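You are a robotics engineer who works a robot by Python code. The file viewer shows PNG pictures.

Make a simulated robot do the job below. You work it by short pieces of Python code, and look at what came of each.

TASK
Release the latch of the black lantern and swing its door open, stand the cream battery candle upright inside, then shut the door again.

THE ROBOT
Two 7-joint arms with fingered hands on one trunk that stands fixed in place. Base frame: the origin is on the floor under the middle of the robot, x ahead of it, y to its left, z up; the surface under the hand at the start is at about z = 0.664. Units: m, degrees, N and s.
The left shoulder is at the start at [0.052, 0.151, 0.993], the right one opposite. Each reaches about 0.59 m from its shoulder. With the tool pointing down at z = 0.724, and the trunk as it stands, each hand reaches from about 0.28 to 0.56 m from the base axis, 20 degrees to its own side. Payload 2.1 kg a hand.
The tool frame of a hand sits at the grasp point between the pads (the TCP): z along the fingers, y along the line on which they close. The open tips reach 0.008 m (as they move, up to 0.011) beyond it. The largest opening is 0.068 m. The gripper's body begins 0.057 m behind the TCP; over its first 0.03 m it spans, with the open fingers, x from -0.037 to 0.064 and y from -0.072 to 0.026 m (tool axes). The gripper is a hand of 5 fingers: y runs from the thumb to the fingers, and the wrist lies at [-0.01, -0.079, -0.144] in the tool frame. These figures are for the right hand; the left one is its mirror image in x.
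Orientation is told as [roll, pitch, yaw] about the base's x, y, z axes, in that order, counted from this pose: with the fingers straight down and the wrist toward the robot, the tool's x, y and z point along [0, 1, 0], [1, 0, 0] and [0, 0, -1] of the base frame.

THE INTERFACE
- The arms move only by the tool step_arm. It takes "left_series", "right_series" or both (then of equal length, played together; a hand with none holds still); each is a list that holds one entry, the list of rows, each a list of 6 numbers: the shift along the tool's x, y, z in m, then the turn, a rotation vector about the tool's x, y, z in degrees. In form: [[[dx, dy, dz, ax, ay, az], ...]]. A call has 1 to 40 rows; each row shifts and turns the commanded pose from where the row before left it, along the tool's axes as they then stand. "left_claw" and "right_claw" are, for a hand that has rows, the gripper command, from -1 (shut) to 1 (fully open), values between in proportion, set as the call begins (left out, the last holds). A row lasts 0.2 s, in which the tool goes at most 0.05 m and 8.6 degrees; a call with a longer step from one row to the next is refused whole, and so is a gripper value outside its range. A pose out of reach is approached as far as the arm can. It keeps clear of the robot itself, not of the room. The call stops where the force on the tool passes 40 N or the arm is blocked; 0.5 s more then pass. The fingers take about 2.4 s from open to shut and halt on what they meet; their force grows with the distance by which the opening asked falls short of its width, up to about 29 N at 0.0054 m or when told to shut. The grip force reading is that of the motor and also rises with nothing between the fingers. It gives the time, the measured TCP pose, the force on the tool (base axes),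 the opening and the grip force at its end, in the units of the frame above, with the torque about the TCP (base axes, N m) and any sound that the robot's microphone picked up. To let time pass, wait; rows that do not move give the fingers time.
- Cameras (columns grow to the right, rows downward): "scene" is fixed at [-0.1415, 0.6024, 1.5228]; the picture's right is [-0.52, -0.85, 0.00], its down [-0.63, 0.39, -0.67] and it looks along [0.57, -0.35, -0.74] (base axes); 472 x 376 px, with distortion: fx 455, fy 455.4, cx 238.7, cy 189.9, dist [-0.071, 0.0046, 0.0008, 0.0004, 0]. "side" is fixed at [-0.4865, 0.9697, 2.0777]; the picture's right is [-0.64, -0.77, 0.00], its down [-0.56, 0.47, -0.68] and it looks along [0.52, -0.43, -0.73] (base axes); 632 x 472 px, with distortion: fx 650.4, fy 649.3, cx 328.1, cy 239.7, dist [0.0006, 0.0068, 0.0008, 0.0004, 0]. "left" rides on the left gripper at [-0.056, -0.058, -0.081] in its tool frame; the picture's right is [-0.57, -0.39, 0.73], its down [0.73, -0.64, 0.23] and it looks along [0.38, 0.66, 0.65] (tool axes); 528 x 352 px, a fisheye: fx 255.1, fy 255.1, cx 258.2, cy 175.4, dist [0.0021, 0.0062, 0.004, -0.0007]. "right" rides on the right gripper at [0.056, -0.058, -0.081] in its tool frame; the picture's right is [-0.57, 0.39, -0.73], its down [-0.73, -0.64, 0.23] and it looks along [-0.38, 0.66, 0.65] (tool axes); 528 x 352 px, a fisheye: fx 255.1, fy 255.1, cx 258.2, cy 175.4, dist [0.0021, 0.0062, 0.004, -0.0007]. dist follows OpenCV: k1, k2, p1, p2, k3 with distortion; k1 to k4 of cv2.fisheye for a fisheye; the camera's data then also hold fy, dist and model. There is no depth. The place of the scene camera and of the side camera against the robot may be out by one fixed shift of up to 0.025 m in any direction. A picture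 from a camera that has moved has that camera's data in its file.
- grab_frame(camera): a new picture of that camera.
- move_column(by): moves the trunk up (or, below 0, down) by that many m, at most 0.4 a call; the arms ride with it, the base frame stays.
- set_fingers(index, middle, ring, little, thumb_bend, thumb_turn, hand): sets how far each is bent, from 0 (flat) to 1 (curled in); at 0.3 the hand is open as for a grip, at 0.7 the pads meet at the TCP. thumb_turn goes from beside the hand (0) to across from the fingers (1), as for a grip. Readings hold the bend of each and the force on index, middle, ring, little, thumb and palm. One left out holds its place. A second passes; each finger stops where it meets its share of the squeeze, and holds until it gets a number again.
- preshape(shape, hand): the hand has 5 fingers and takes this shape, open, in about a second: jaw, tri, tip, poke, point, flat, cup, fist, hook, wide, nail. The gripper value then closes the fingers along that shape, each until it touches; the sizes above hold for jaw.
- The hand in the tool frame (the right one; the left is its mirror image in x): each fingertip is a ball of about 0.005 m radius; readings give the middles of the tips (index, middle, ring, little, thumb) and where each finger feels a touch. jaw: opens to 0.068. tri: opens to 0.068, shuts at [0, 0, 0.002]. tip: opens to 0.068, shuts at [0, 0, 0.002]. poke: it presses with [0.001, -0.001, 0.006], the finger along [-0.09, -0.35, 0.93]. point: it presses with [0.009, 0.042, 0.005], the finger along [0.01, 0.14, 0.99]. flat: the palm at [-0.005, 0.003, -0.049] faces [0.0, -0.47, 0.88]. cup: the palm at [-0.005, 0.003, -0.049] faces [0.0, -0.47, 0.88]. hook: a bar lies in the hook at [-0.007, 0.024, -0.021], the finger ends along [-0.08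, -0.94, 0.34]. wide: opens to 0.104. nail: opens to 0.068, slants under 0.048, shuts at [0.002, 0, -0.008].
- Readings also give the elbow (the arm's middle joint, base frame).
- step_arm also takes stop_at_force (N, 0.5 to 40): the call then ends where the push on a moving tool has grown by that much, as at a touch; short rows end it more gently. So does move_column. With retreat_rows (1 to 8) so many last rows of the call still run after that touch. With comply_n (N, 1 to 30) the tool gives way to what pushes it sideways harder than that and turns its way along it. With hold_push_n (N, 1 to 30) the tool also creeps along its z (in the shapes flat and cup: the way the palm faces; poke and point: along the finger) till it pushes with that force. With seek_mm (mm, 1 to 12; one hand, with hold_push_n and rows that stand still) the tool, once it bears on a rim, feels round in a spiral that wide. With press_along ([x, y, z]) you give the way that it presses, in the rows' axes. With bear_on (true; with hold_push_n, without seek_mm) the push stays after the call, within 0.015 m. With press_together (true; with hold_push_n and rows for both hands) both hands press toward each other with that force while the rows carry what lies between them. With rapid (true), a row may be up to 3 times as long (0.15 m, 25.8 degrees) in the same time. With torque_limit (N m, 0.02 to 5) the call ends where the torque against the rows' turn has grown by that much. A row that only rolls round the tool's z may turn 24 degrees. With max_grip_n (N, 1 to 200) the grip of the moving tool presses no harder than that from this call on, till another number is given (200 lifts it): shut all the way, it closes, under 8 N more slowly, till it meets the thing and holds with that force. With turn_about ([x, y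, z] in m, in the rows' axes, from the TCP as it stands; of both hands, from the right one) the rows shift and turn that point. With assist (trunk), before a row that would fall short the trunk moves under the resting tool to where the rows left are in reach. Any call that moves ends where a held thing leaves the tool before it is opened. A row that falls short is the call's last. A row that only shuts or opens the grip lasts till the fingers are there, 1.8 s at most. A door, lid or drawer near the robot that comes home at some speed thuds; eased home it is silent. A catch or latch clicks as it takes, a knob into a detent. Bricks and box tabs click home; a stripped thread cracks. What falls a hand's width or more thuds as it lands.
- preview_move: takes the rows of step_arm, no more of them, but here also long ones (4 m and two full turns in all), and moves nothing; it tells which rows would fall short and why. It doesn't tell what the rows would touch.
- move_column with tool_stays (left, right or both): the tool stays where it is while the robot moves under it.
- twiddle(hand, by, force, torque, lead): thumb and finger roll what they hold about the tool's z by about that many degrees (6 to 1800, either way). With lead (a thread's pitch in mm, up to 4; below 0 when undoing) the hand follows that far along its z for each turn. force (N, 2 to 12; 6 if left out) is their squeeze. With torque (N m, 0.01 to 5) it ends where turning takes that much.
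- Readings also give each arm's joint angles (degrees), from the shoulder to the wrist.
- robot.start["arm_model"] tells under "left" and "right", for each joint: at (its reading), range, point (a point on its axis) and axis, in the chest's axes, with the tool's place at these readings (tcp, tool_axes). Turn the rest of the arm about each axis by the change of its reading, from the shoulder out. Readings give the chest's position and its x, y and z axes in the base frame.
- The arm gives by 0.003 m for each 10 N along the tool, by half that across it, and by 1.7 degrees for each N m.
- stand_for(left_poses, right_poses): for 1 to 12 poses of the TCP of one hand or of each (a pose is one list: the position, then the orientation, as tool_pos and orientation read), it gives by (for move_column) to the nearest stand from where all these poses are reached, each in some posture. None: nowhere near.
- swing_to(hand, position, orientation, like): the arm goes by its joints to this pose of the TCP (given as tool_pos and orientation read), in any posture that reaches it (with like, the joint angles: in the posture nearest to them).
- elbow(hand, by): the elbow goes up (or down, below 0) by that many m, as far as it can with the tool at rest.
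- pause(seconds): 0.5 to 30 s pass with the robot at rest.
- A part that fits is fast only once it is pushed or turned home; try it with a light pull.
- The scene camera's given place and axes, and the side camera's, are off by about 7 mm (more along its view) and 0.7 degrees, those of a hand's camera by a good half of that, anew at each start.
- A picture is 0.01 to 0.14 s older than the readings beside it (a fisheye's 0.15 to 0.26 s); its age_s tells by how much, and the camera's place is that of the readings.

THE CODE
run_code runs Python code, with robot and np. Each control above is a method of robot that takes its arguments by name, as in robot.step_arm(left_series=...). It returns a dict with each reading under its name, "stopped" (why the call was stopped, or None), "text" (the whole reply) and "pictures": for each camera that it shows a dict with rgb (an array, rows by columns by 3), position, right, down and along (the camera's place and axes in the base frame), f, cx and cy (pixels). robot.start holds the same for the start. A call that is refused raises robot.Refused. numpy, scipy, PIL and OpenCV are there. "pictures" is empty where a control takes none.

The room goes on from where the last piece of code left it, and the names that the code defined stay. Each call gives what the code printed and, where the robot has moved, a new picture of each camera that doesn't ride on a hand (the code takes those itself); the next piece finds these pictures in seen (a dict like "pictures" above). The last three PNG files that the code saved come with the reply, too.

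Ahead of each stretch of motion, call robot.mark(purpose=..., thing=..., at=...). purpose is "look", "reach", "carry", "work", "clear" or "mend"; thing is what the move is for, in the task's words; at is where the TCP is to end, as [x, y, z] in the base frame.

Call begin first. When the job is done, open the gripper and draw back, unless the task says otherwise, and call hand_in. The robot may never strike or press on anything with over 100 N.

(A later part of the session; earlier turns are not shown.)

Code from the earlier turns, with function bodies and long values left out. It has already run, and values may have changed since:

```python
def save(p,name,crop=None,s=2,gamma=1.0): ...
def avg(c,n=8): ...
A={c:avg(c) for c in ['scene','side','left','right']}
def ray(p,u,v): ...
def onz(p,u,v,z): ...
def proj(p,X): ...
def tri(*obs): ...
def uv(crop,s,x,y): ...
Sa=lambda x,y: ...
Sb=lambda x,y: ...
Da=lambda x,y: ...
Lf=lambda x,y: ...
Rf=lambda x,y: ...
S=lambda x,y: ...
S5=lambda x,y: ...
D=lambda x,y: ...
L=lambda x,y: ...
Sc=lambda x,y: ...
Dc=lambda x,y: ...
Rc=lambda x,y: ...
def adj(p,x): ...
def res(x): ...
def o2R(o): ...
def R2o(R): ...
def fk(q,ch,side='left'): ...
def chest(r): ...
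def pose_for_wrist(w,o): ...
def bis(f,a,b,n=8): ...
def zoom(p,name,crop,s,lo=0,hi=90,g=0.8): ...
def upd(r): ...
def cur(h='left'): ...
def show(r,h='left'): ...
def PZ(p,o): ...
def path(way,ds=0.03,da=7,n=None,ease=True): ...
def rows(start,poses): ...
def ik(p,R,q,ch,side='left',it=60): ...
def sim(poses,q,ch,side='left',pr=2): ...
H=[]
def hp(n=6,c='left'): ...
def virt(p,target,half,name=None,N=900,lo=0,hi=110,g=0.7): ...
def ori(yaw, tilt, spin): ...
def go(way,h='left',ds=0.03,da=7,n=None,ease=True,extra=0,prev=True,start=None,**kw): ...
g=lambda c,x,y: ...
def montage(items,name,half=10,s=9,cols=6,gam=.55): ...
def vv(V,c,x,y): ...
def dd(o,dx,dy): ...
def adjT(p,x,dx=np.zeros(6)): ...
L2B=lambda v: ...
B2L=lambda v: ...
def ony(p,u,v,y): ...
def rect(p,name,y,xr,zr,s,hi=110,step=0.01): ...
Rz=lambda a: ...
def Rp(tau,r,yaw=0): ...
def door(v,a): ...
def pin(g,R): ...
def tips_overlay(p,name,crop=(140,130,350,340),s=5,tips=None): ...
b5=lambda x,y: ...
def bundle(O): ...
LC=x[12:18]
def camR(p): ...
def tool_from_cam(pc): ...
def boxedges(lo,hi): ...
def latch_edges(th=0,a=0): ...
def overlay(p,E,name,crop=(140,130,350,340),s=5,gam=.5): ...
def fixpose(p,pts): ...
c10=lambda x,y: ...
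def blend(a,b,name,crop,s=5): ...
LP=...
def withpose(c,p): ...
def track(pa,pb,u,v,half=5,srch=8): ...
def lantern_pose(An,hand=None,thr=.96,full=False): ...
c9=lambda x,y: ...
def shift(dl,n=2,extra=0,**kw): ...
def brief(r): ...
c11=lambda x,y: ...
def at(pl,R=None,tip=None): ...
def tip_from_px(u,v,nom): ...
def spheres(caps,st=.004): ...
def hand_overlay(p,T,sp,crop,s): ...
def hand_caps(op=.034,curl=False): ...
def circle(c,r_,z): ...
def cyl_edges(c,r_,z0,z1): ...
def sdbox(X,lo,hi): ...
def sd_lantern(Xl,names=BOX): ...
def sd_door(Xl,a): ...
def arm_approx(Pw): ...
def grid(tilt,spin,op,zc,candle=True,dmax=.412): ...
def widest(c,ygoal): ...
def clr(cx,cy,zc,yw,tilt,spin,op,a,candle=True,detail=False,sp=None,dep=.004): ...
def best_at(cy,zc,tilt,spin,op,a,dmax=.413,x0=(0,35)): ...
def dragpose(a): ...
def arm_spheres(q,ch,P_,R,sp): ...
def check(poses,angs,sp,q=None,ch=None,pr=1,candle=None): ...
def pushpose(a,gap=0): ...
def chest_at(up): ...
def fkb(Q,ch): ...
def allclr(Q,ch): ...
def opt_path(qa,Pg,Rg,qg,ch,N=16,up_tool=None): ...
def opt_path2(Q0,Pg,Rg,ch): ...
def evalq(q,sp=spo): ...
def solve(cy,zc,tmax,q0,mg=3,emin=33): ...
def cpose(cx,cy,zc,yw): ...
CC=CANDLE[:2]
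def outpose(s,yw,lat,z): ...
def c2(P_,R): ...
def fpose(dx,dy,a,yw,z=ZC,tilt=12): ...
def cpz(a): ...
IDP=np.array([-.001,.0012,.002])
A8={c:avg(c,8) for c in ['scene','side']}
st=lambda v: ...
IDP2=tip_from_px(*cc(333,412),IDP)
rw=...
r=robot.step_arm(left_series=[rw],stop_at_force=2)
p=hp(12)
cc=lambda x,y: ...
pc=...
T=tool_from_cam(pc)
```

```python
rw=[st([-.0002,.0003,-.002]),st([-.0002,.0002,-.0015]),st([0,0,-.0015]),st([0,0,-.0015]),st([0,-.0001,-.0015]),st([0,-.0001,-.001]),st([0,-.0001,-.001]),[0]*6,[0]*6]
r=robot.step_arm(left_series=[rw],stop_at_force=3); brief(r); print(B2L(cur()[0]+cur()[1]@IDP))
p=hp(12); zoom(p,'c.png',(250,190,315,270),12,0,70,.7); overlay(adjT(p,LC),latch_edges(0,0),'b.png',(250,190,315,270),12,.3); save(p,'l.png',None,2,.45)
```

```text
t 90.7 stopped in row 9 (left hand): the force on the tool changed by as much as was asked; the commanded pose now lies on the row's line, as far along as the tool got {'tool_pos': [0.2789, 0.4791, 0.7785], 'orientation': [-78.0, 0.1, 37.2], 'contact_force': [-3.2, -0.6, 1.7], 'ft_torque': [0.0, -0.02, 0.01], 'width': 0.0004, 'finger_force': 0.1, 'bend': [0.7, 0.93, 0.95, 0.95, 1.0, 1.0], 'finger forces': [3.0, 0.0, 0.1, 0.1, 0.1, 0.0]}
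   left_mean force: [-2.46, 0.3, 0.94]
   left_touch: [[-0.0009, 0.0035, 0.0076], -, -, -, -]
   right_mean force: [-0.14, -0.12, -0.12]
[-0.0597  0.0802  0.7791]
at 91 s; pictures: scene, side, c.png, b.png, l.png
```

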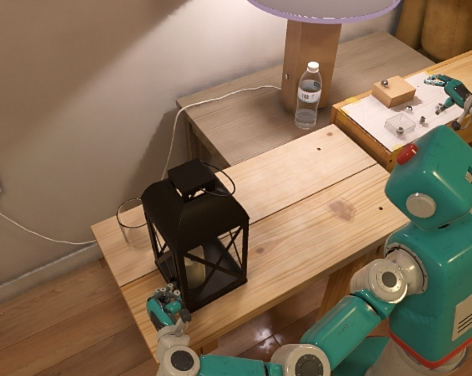

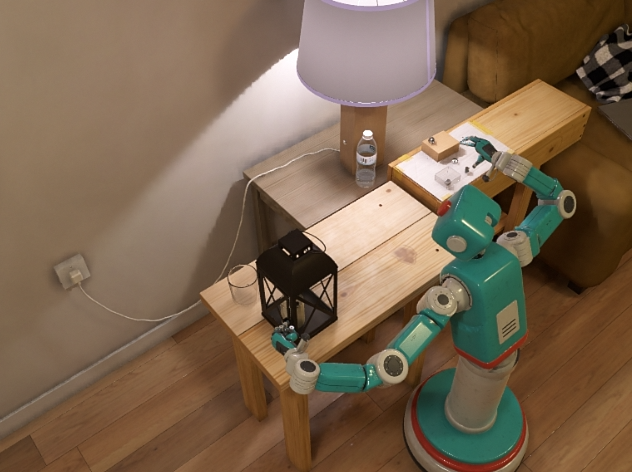

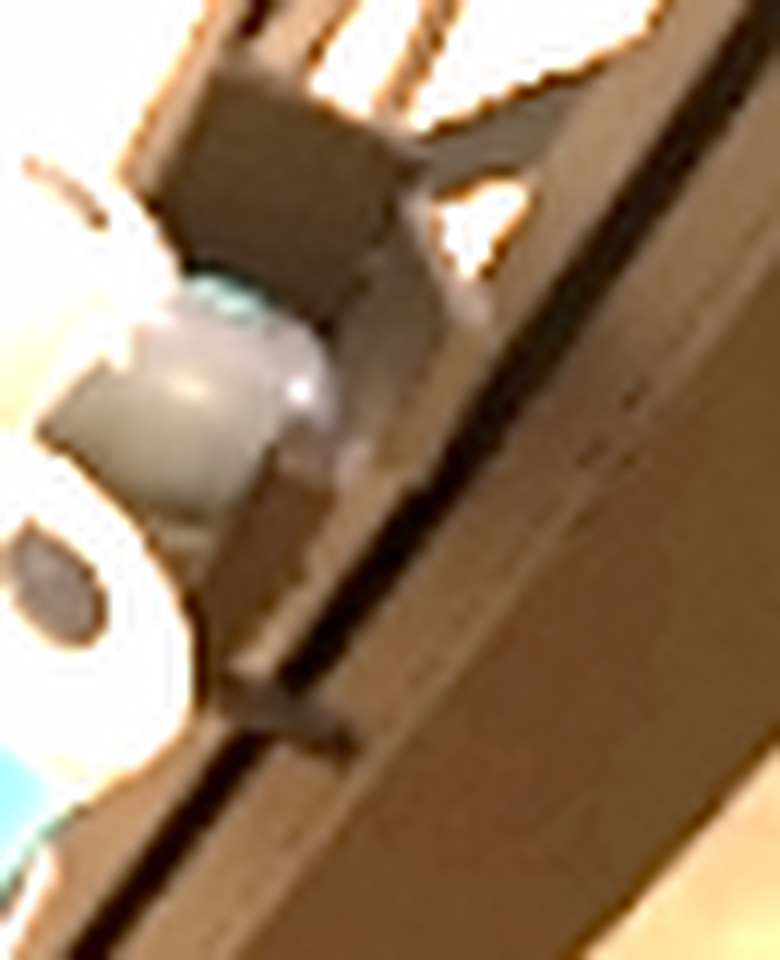

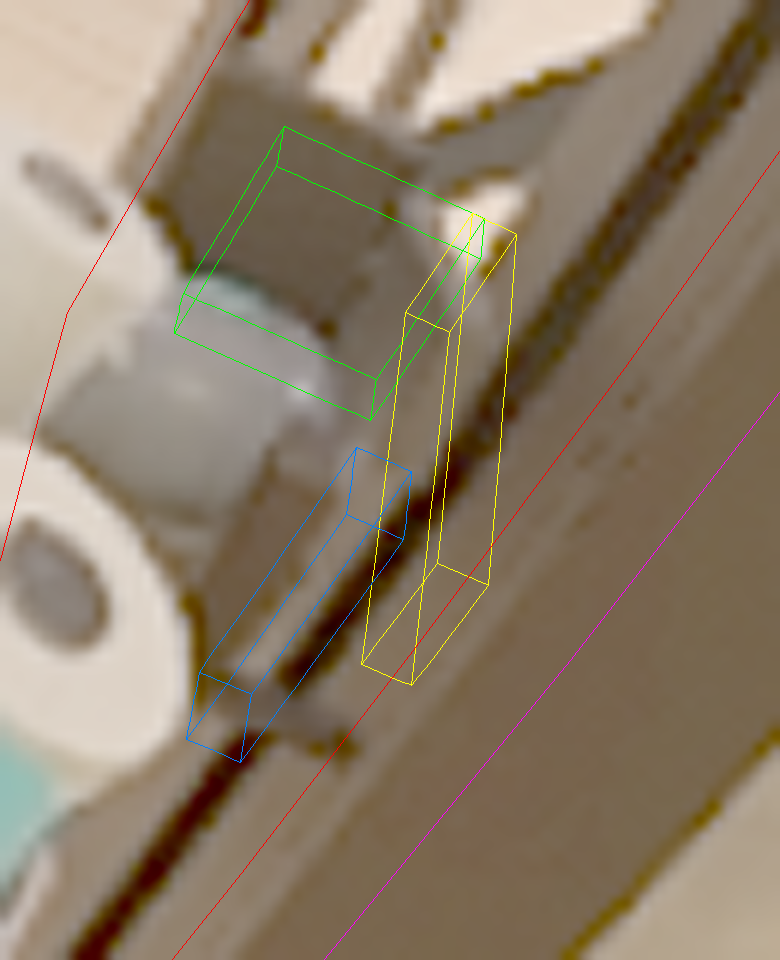

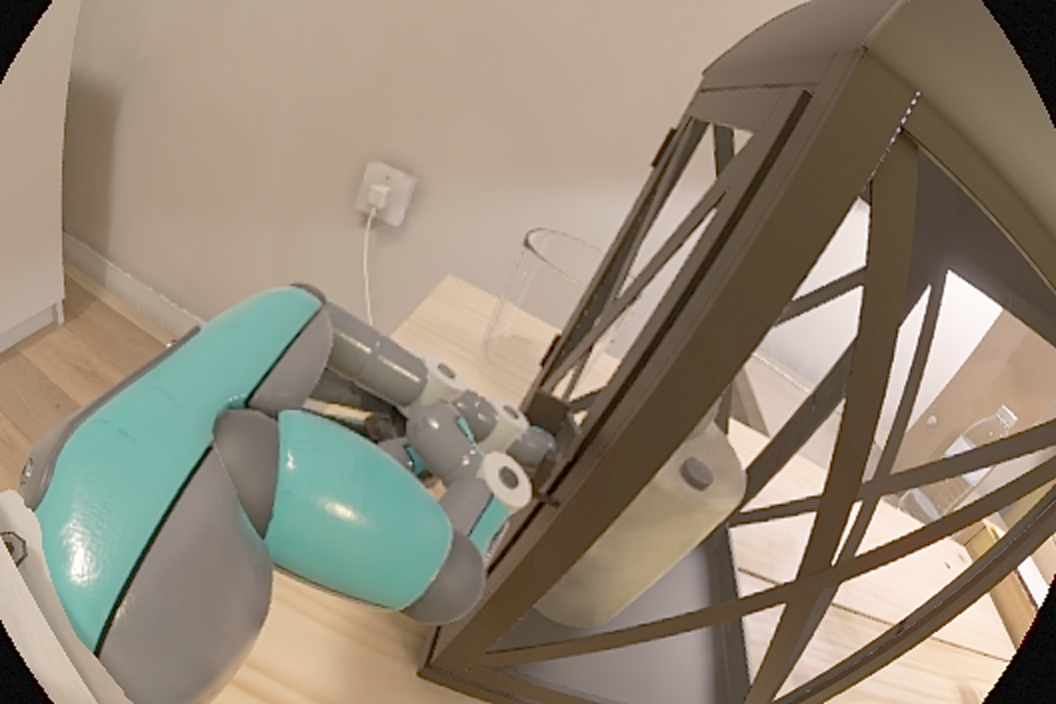

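```python
A9={c:avg(c,8) for c in ['scene','side']}; blend(A8['scene'],A9['scene'],'b.png',(110,145,270,325),5)
cc=lambda x,y: uv((250,190),12,x,y)
hand=(H[-1],[('keeper top',cc(303,476)),('keeper root',cc(352,755)),('tnl',g('h',862,47)[1:]),('tfl',g('h',700,75)[1:]),('t_bnl',g('h',417,673)[1:])])
d=lantern_pose(A9,hand,full=True); d=lantern_pose(A9,hand)
LCEN=np.array([d[0],d[1],0]);LR=Rz(d[2]); pc=adjT(H[-1],LC,d[3:9]); T=tool_from_cam(pc); print(B2L(T[0]+T[1]@IDP2),B2L(T[0]+T[1]@[-0.0009, 0.0035, 0.0076]))
overlay(pc,latch_edges(24,.8),'a.png',(250,190,315,270),12,.3)
V=virt(pc,L2B([-.058,.076,.782]),.016,'c.png',hi=70)
```

```text
scene t_bnl [-11.4   12.     0.74]; scene t_bnr [ 1.8  -0.2   0.99]; scene t_bfl [0.2  3.6  0.99]; scene tnr [ 2.4  -0.6   0.99]; scene tfl [0.2  3.8  0.95]; scene capfl [0.6  2.6  0.92]; side t_bnl [-9.2   7.8   0.89]; side t_bnr [ 1.6  -0.4   0.99]; side t_bfl [1.   2.6  0.99]; side tnr [ 1.6 -0.6  1. ]; side tfl [ 1.4  -1.2   0.89]; side capfl [1.2  2.   0.96]; 
 [ 0.3457  0.4007  1.5194  0.0004 -0.0008  0.0008 -0.0001  0.0001 -0.0017
 -0.0328 -0.0422 -0.0001] [ 0.7 -1.  -0.1  0.4 -0.1  0.6 -0.3 -0.5 -0.6  0.6  0.2  0.4  0.9  0.3
 -1.1 -1.1 -0.1 -0.1  0.7  0.6  0.1  0.5  0.4 -0.8  0.8 -0.   0.1 -0.7
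 -0.  -0.  -0. ]
scene t_bnl [-11.4   12.     0.74]; scene t_bnr [ 1.8  -0.2   0.99]; scene t_bfl [0.2  3.6  0.99]; scene tnr [ 2.4  -0.6   0.99]; scene tfl [0.2  3.8  0.95]; scene capfl [0.6  2.6  0.92]; side t_bnl [-9.2   7.8   0.89]; side t_bnr [ 1.6  -0.4   0.99]; side t_bfl [1.   2.6  0.99]; side tnr [ 1.6 -0.6  1. ]; side tfl [ 1.4  -1.2   0.89]; side capfl [1.2  2.   0.96]; 
 [ 0.3455  0.4008  1.4941  0.0004 -0.0008  0.001   0.0002  0.0003 -0.0019
  0.      0.      0.    ] [ 0.6 -0.8 -0.1  0.4 -0.   0.5 -0.3 -0.4 -0.6  0.6  0.2  0.3  0.9  0.2
 -1.1 -1.1 -0.  -0.1  0.7  0.8 -0.   0.5  0.4 -0.8  1.   0.1  0.1 -0.7
  0.   0.   0. ]
[-0.0626  0.0799  0.7791] [-0.0572  0.0772  0.7782]
at 91 s; pictures: b.png, a.png, c.png
```

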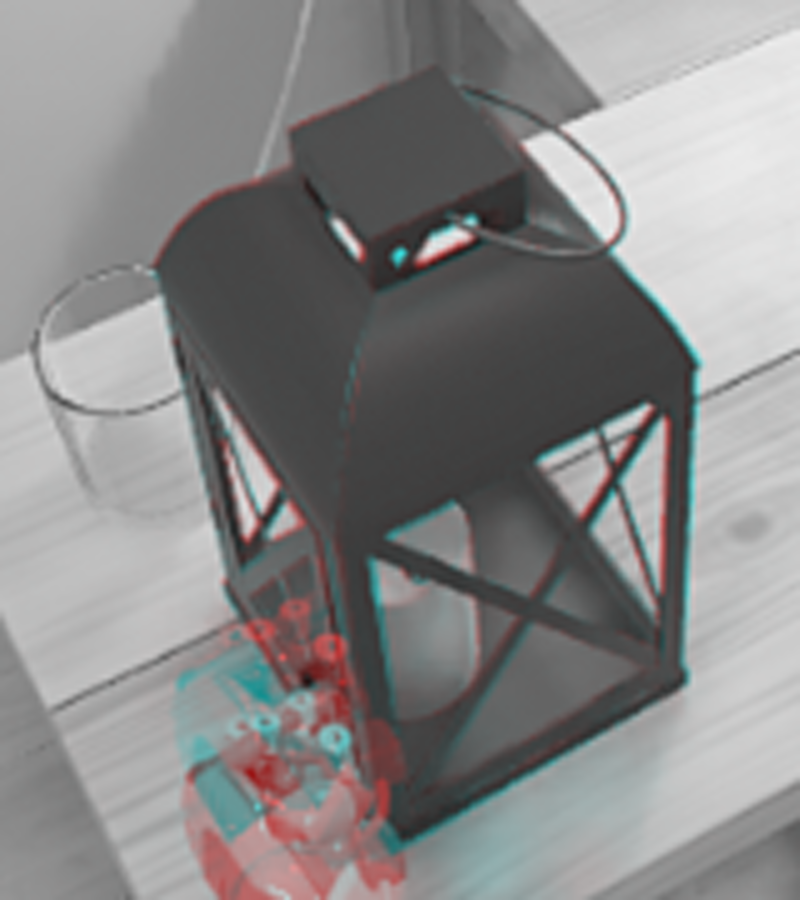

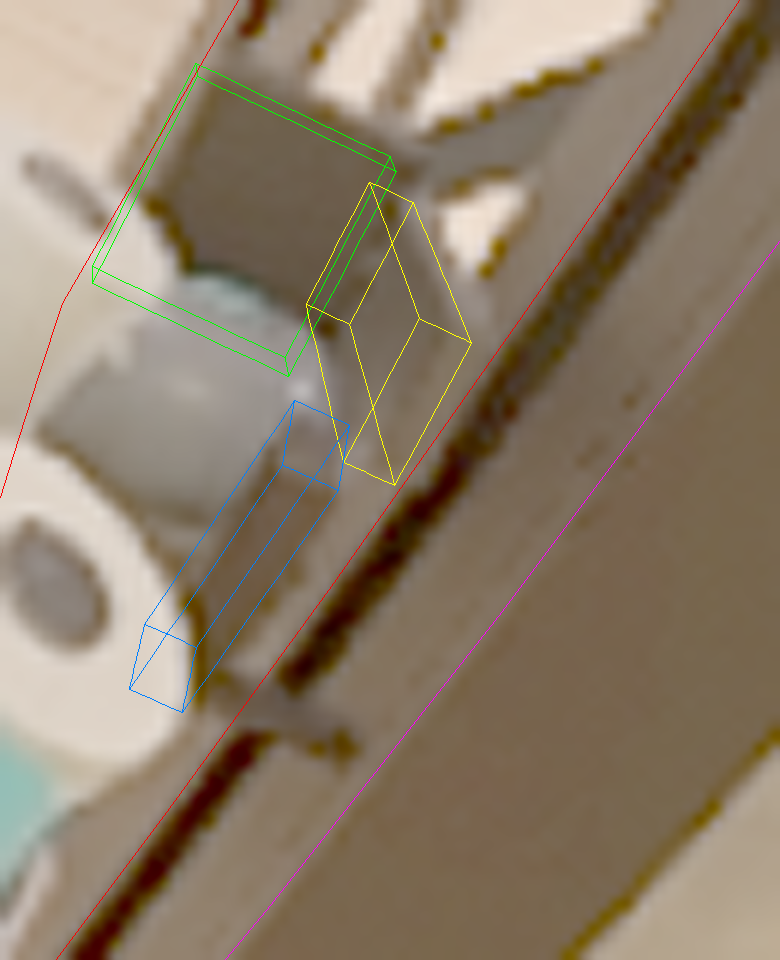

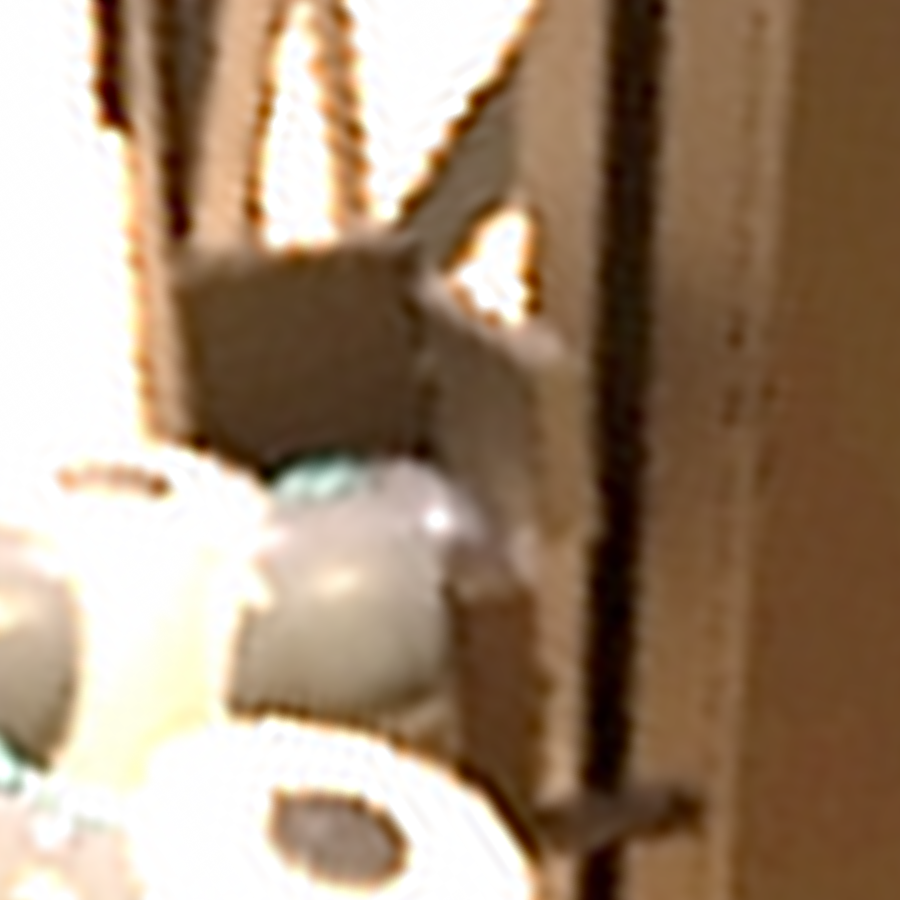

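```python
s=cur(); R=s[1]; print(B2L(s[0]+R@IDP))
tp=lambda v:(L2B(v)-R@IDP,R)
t0=B2L(s[0]+R@IDP)
ps=[tp(t0+[-.001,.001,0]),tp(t0+[-.002,.0035,.001]),tp(t0+[-.001,.0055,.007]),tp([-.060,.0845,.795]),tp([-.056,.082,.801]),tp([-.054,.078,.802]),tp([-.054,.076,.802]),tp([-.054,.075,.802]),tp([-.054,.0742,.802]),tp([-.054,.0736,.802]),tp([-.054,.0731,.802])]
robot.mark(purpose='mend',thing='door of the black lantern',at=ps[-1][0].tolist())
r=robot.step_arm(left_series=[rows(s,ps)+[[0]*6]*2]); brief(r); print(B2L(cur()[0]+cur()[1]@IDP))
p=hp(12); save(p,'l.png',None,2,.45); V=virt(adjT(p,LC),L2B([-.058,.069,.862]),.025,'c.png',hi=90); V=virt(adjT(p,LC),L2B([-.058,.076,.786]),.02,'a.png',hi=70)
```

```text
[-0.0623  0.0789  0.7791]
t 93.4 None {'tool_pos': [0.2872, 0.4737, 0.8006], 'orientation': [-78.0, 0.1, 37.2], 'contact_force': [-0.7, 0.9, -0.4], 'ft_torque': [0.01, 0.02, 0.0], 'width': 0.0004, 'finger_force': 0.0, 'bend': [0.71, 0.93, 0.95, 0.95, 1.0, 1.0], 'finger forces': [0.4, 0.0, 0.0, 0.1, 0.0, 0.1]}
   left_mean force: [-0.47, 0.81, 0.17]
   left_touch: [[-0.0023, -0.0022, 0.0049], -, -, -, -]
   right_mean force: [-0.17, 0.29, 0.2]
[-0.0542  0.0733  0.8012]
at 93 s; pictures: scene, side, l.png, c.png, a.png
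```

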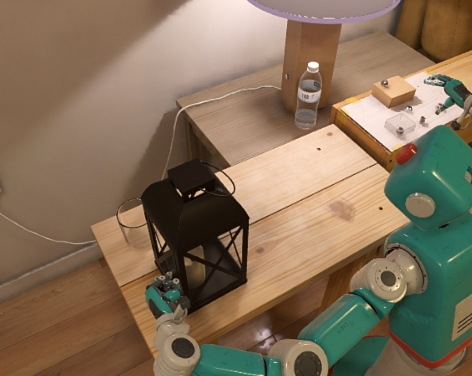

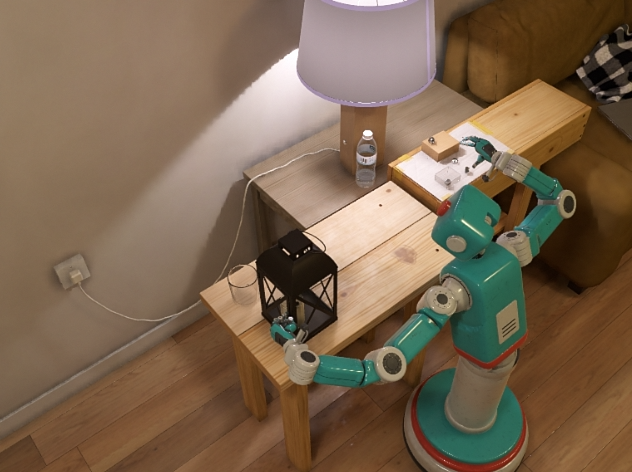

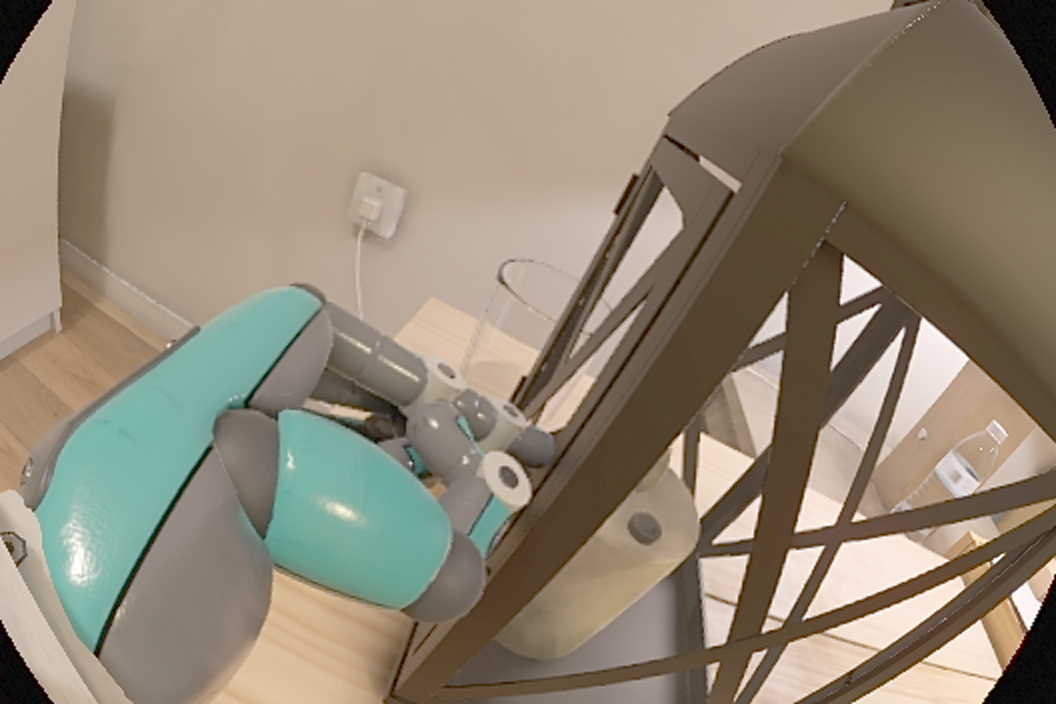

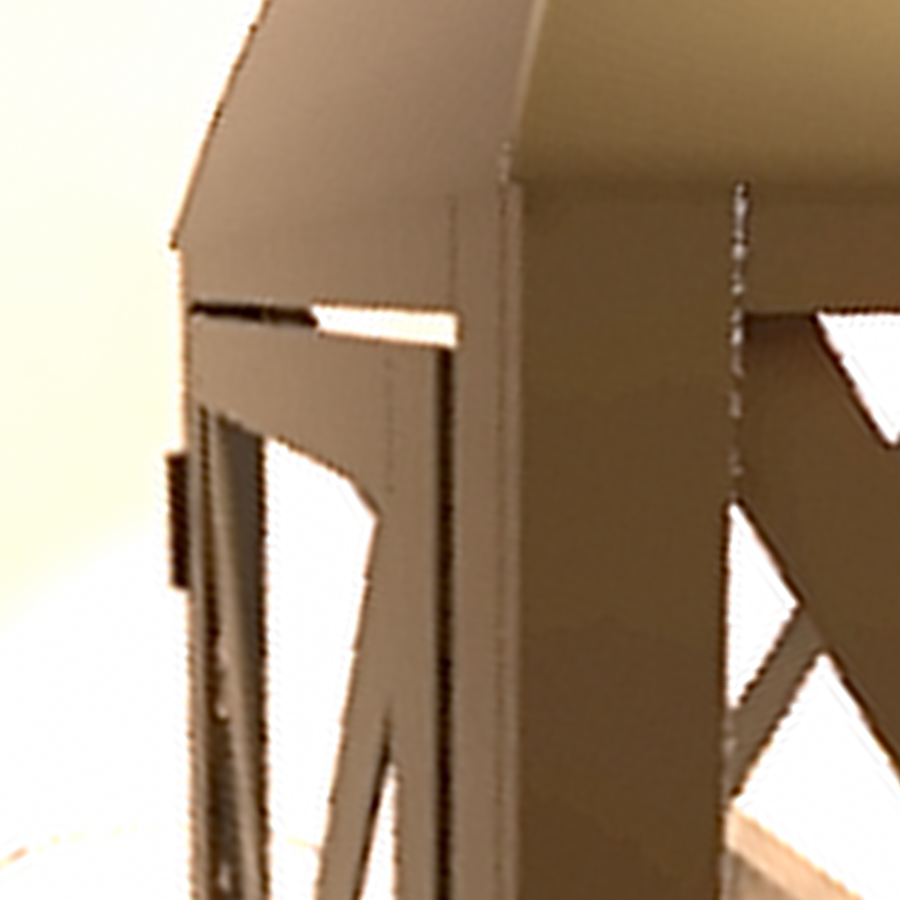

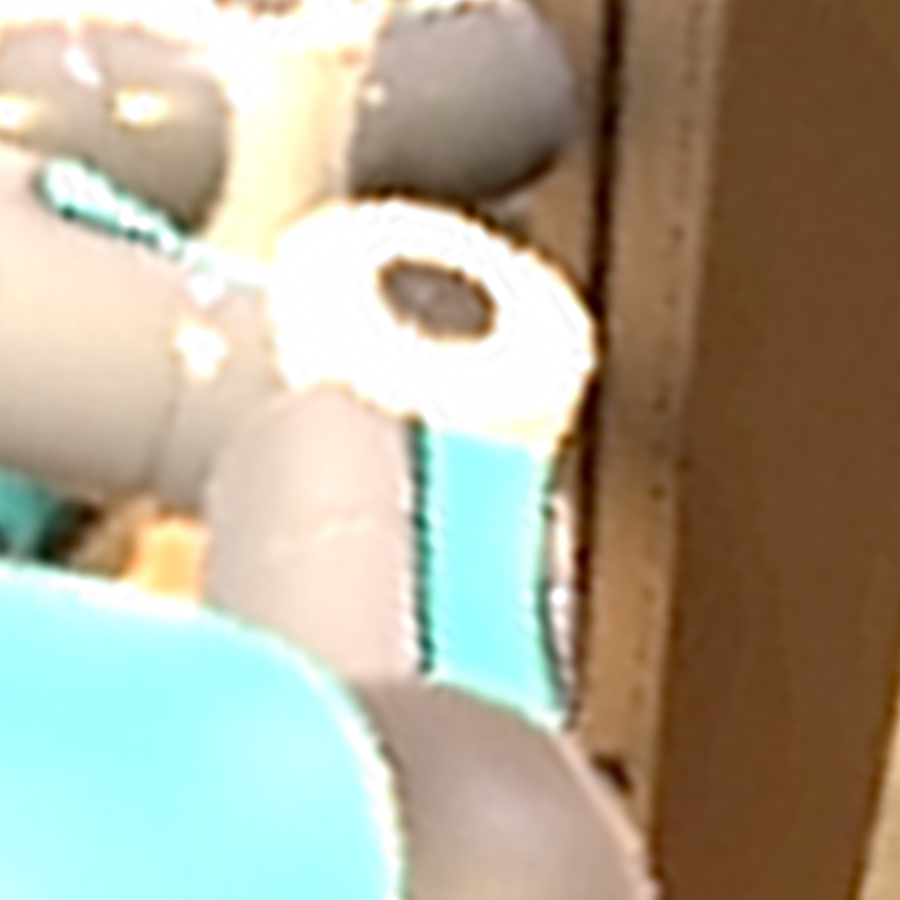

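```python
R=cur()[1]; st=lambda v:[*map(float,R.T@(LR@np.array(v))),0,0,0]
robot.mark(purpose='work',thing='latch of the black lantern',at=tp([-.0612,.0755,.7865])[0].tolist())
rw=[st([-.001,.002,0]),st([-.004,.0008,-.002]),st([-.002,0,-.003])]+[st([0,-.0001,-z]) for z in (.002,.002,.0015,.0015,.001,.001,.001)]+[[0]*6]*2
r=robot.step_arm(left_series=[rw],stop_at_force=3); brief(r); print(B2L(cur()[0]+cur()[1]@IDP))
p=hp(12); save(p,'l.png',None,2,.45); V=virt(adjT(p,LC),L2B([-.06,.076,.782]),.016,'a.png',hi=70)
```

```text
t 95.8 stopped in row 9 (left hand): the force on the tool changed by as much as was asked; the commanded pose now lies on the row's line, as far along as the tool got {'tool_pos': [0.2816, 0.4755, 0.788], 'orientation': [-78.0, 0.1, 37.2], 'contact_force': [0.0, 0.3, 1.5], 'ft_torque': [-0.04, 0.0, 0.03], 'width': 0.0004, 'finger_force': 0.0, 'bend': [0.71, 0.93, 0.95, 0.95, 1.0, 1.0], 'finger forces': [1.2, 0.1, 0.0, 0.1, 0.0, 0.0]}
   left_touch: [[0.0017, 0.0019, 0.0062], -, -, -, -]
[-0.0597  0.0753  0.7886]
at 96 s; pictures: scene, side, l.png, a.png
```

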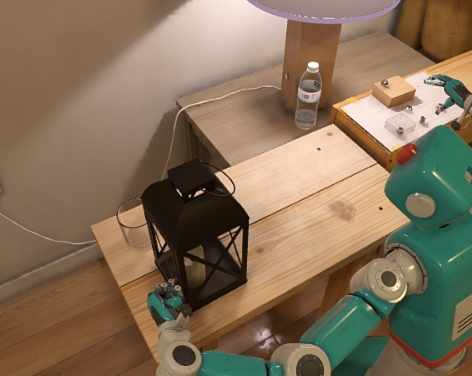

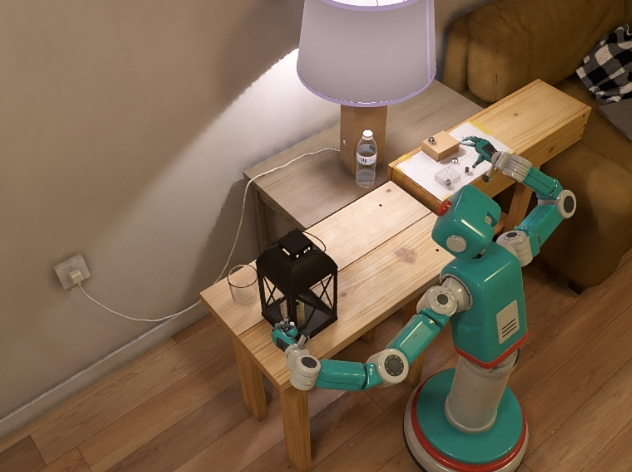

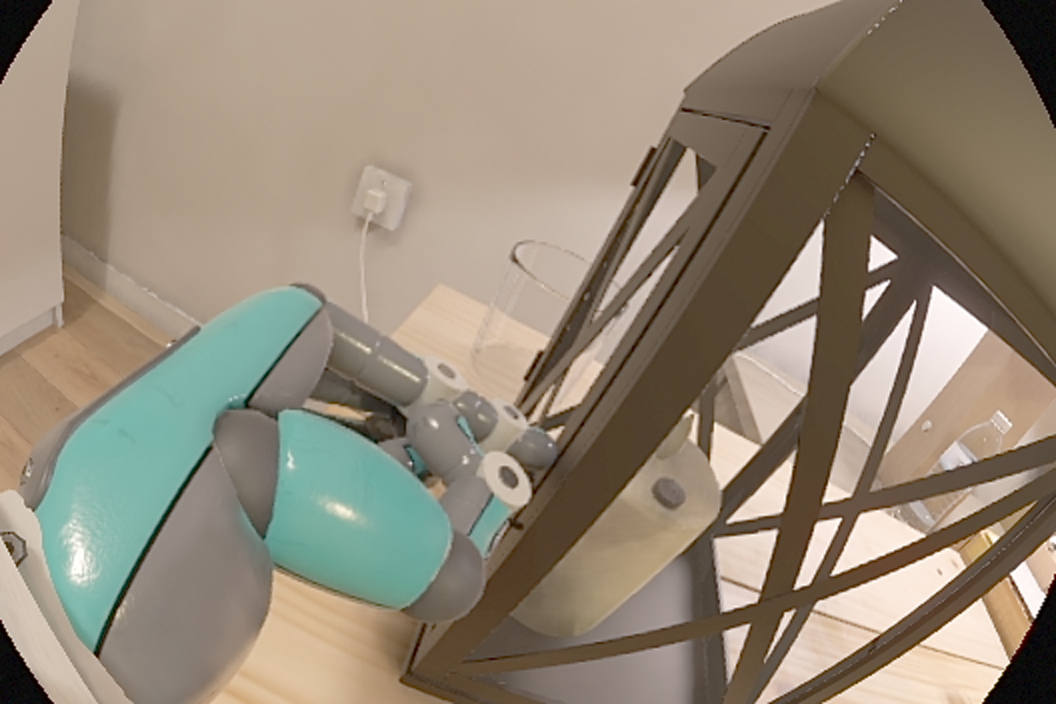

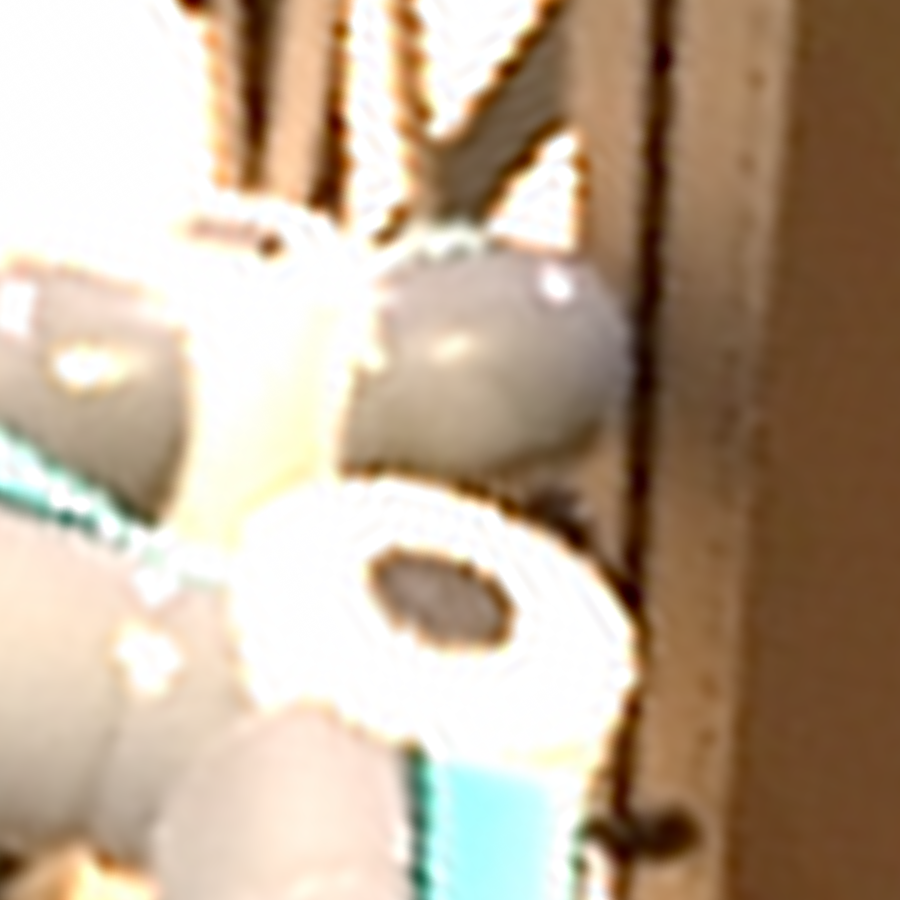

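```python
robot.mark(purpose='clear',thing='latch of the black lantern',at=tp([-.072,.10,.788])[0].tolist())
rw=[st([0,0,.002]),st([-.001,.002,.002]),st([-.003,.007,0]),st([-.005,.010,-.002]),st([-.003,.006,-.002])]
r=robot.step_arm(left_series=[rw]); brief(r); print(B2L(cur()[0]+cur()[1]@IDP))
p=hp(20); save(p,'l.png',None,2,.45); V=virt(adjT(p,LC),L2B([-.06,.076,.781]),.018,'a.png',hi=70)
overlay(adjT(p,LC),latch_edges(0,0),'b.png',(285,215,365,305),11,.3)
```

```text
t 97.1 None {'tool_pos': [0.2679, 0.5018, 0.7883], 'orientation': [-78.1, 0.2, 37.2], 'contact_force': [-1.1, 0.5, 0.1], 'ft_torque': [0.02, 0.02, -0.01], 'width': 0.0004, 'finger_force': 0.1, 'bend': [0.72, 0.93, 0.95, 0.95, 1.0, 1.0], 'finger forces': [0.0, 0.1, 0.1, 0.0, 0.1, 0.0]}
[-0.0727  0.1019  0.7889]
at 97 s; pictures: scene, side, l.png, a.png, b.png
```

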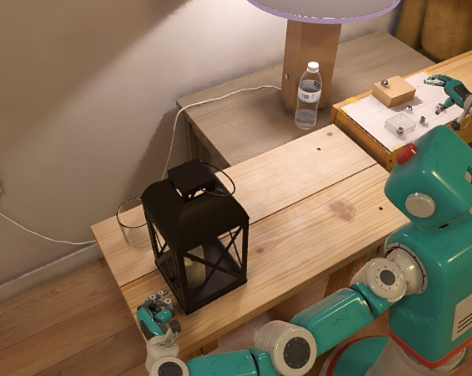

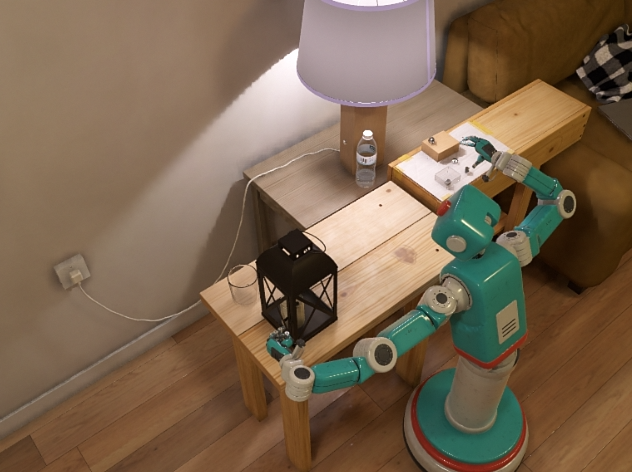

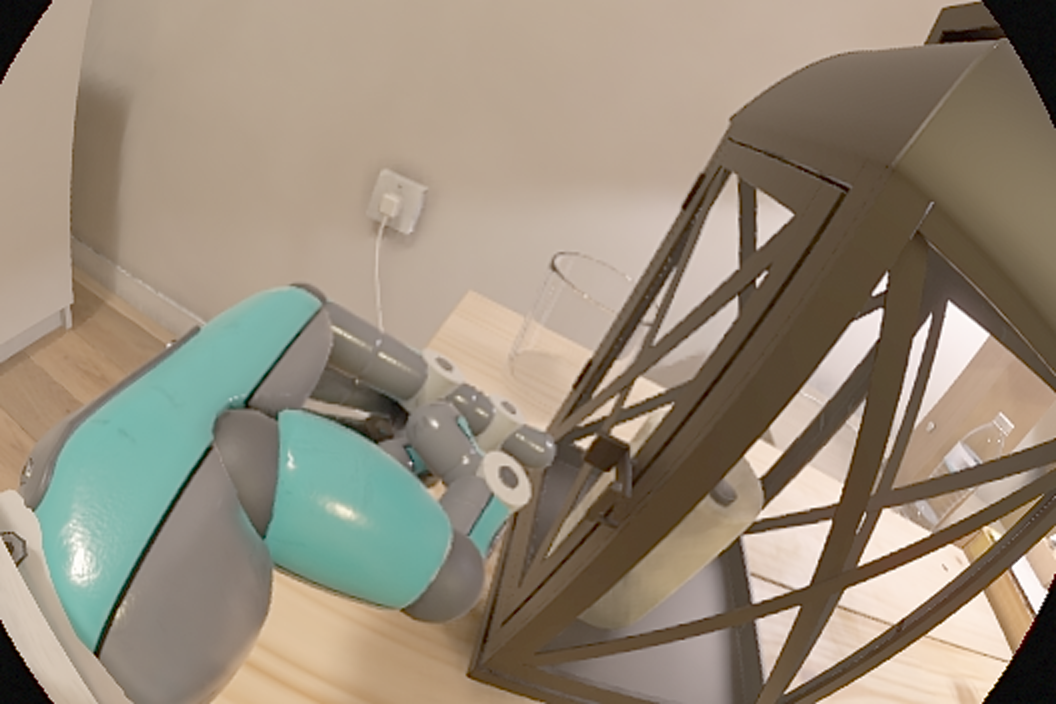

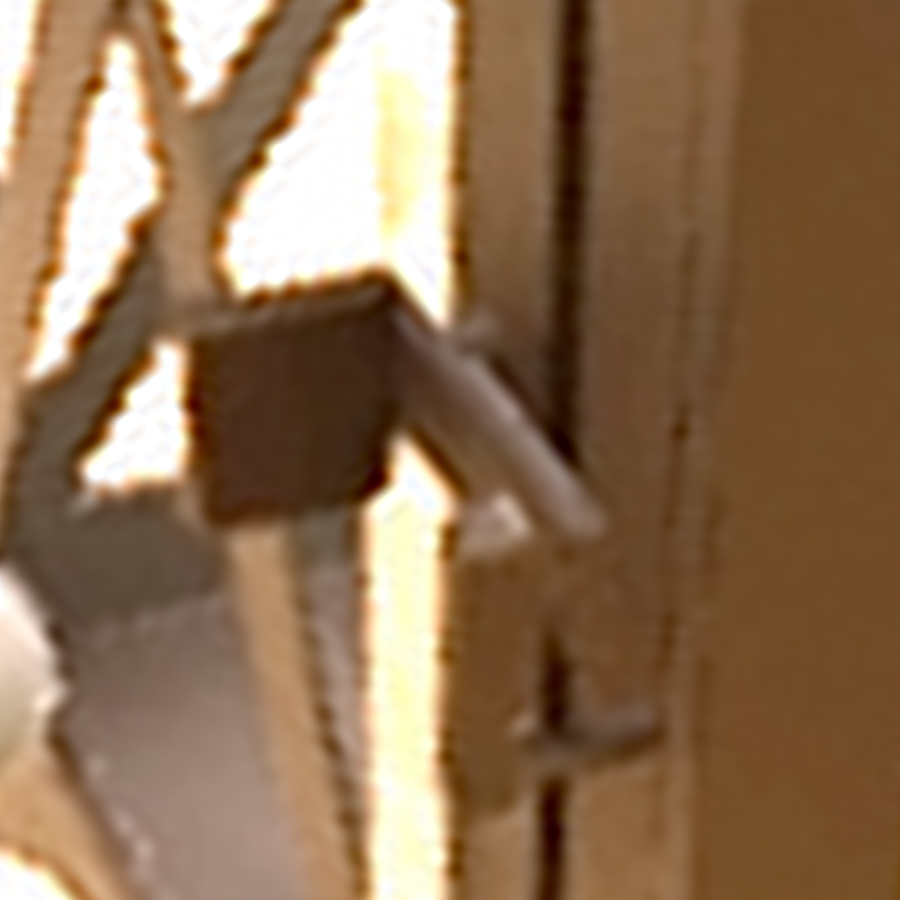

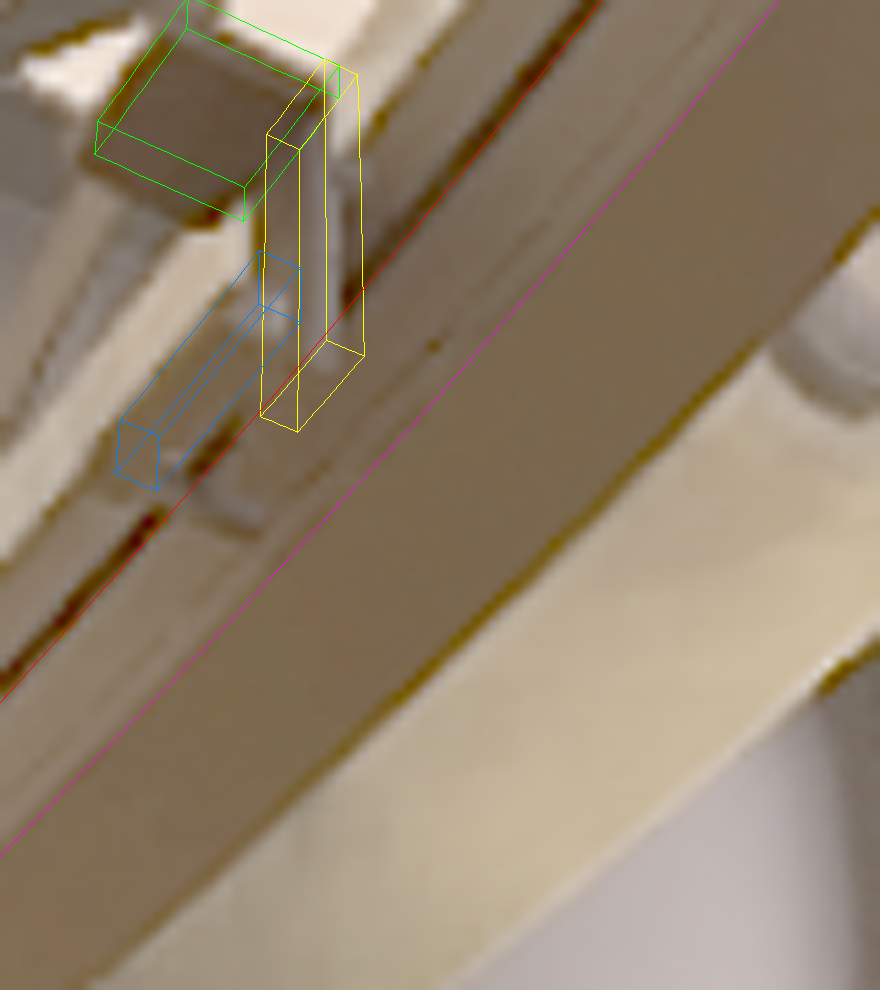

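```python
robot.mark(purpose='clear',thing='black lantern',at=[.19,.495,.80])
r=go([(np.array([.19,.495,.80]),ori(48,10,0))],ds=.025)
if r: brief(robot.preshape(shape='jaw',hand='left'))
p=hp(8); overlay(adjT(p,LC),cyl_edges(CC+[.002,0],.03,.675,.761),'a.png',(0,0,528,352),2,.5)
AF={c:avg(c,8) for c in ['scene','side']}; blend(A['scene'],AF['scene'],'b.png',None,2); save(AF['side'],'c.png',(215,215,355,360),7,.55)
```

```text
t 99.1 stopped None
   left_tool_pos: [0.1897, 0.4953, 0.7988]
   left_orientation: [-79.9, 0.0, 47.7]
   left_contact_force: [0.5, 0.0, 0.1]
   left_ft_torque: [-0.06, -0.03, 0.0]
   left_width: 0.0004
   left_finger_force: 0.1
   left_shape: poke
   left_bend: [0.72, 0.93, 0.95, 0.95, 1.0, 1.0]
   left_finger forces: [0.0, 0.0, 0.2, 0.1, 0.0, 0.1]
   left_fingertips: [[-0.0029, -0.0009, 0.0023], [0.0058, -0.002, -0.0311], [0.0156, -0.0048, -0.0364], [0.0254, -0.0057, -0.0402], [-0.0037, -0.0024, -0.0267]]
   left_joint angles: [126.4, 122.8, -65.4, 58.2, 137.2, -83.6, 21.4]
   left_elbow: [-0.0019, 0.3418, 0.7346]
   left joints allow a turn about the tool's z of: [50.0, -60.0]
   trunk travel left (down, up): [-0.001, 0.903]
   chest position: [0.0787, 0.0004, 0.762]
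   chest axes: [[0.9402, -0.0002, -0.3406], [0.0, 1.0, -0.0008], [0.3406, 0.0007, 0.9402]]
t 100.0 None {'tool_pos': [0.1899, 0.495, 0.7992], 'orientation': [-79.9, 0.0, 48.3], 'contact_force': [0.6, 0.2, 0.6], 'ft_torque': [0.04, -0.02, 0.05], 'width': 0.0617, 'finger_force': 0.2, 'bend': [0.32, 0.36, 0.36, 0.43, 0.33, 0.98], 'finger forces': [0.0, 0.0, 0.0, 0.0, 0.0, 0.1]}
at 100 s; pictures: scene, side, a.png, b.png, c.png
```

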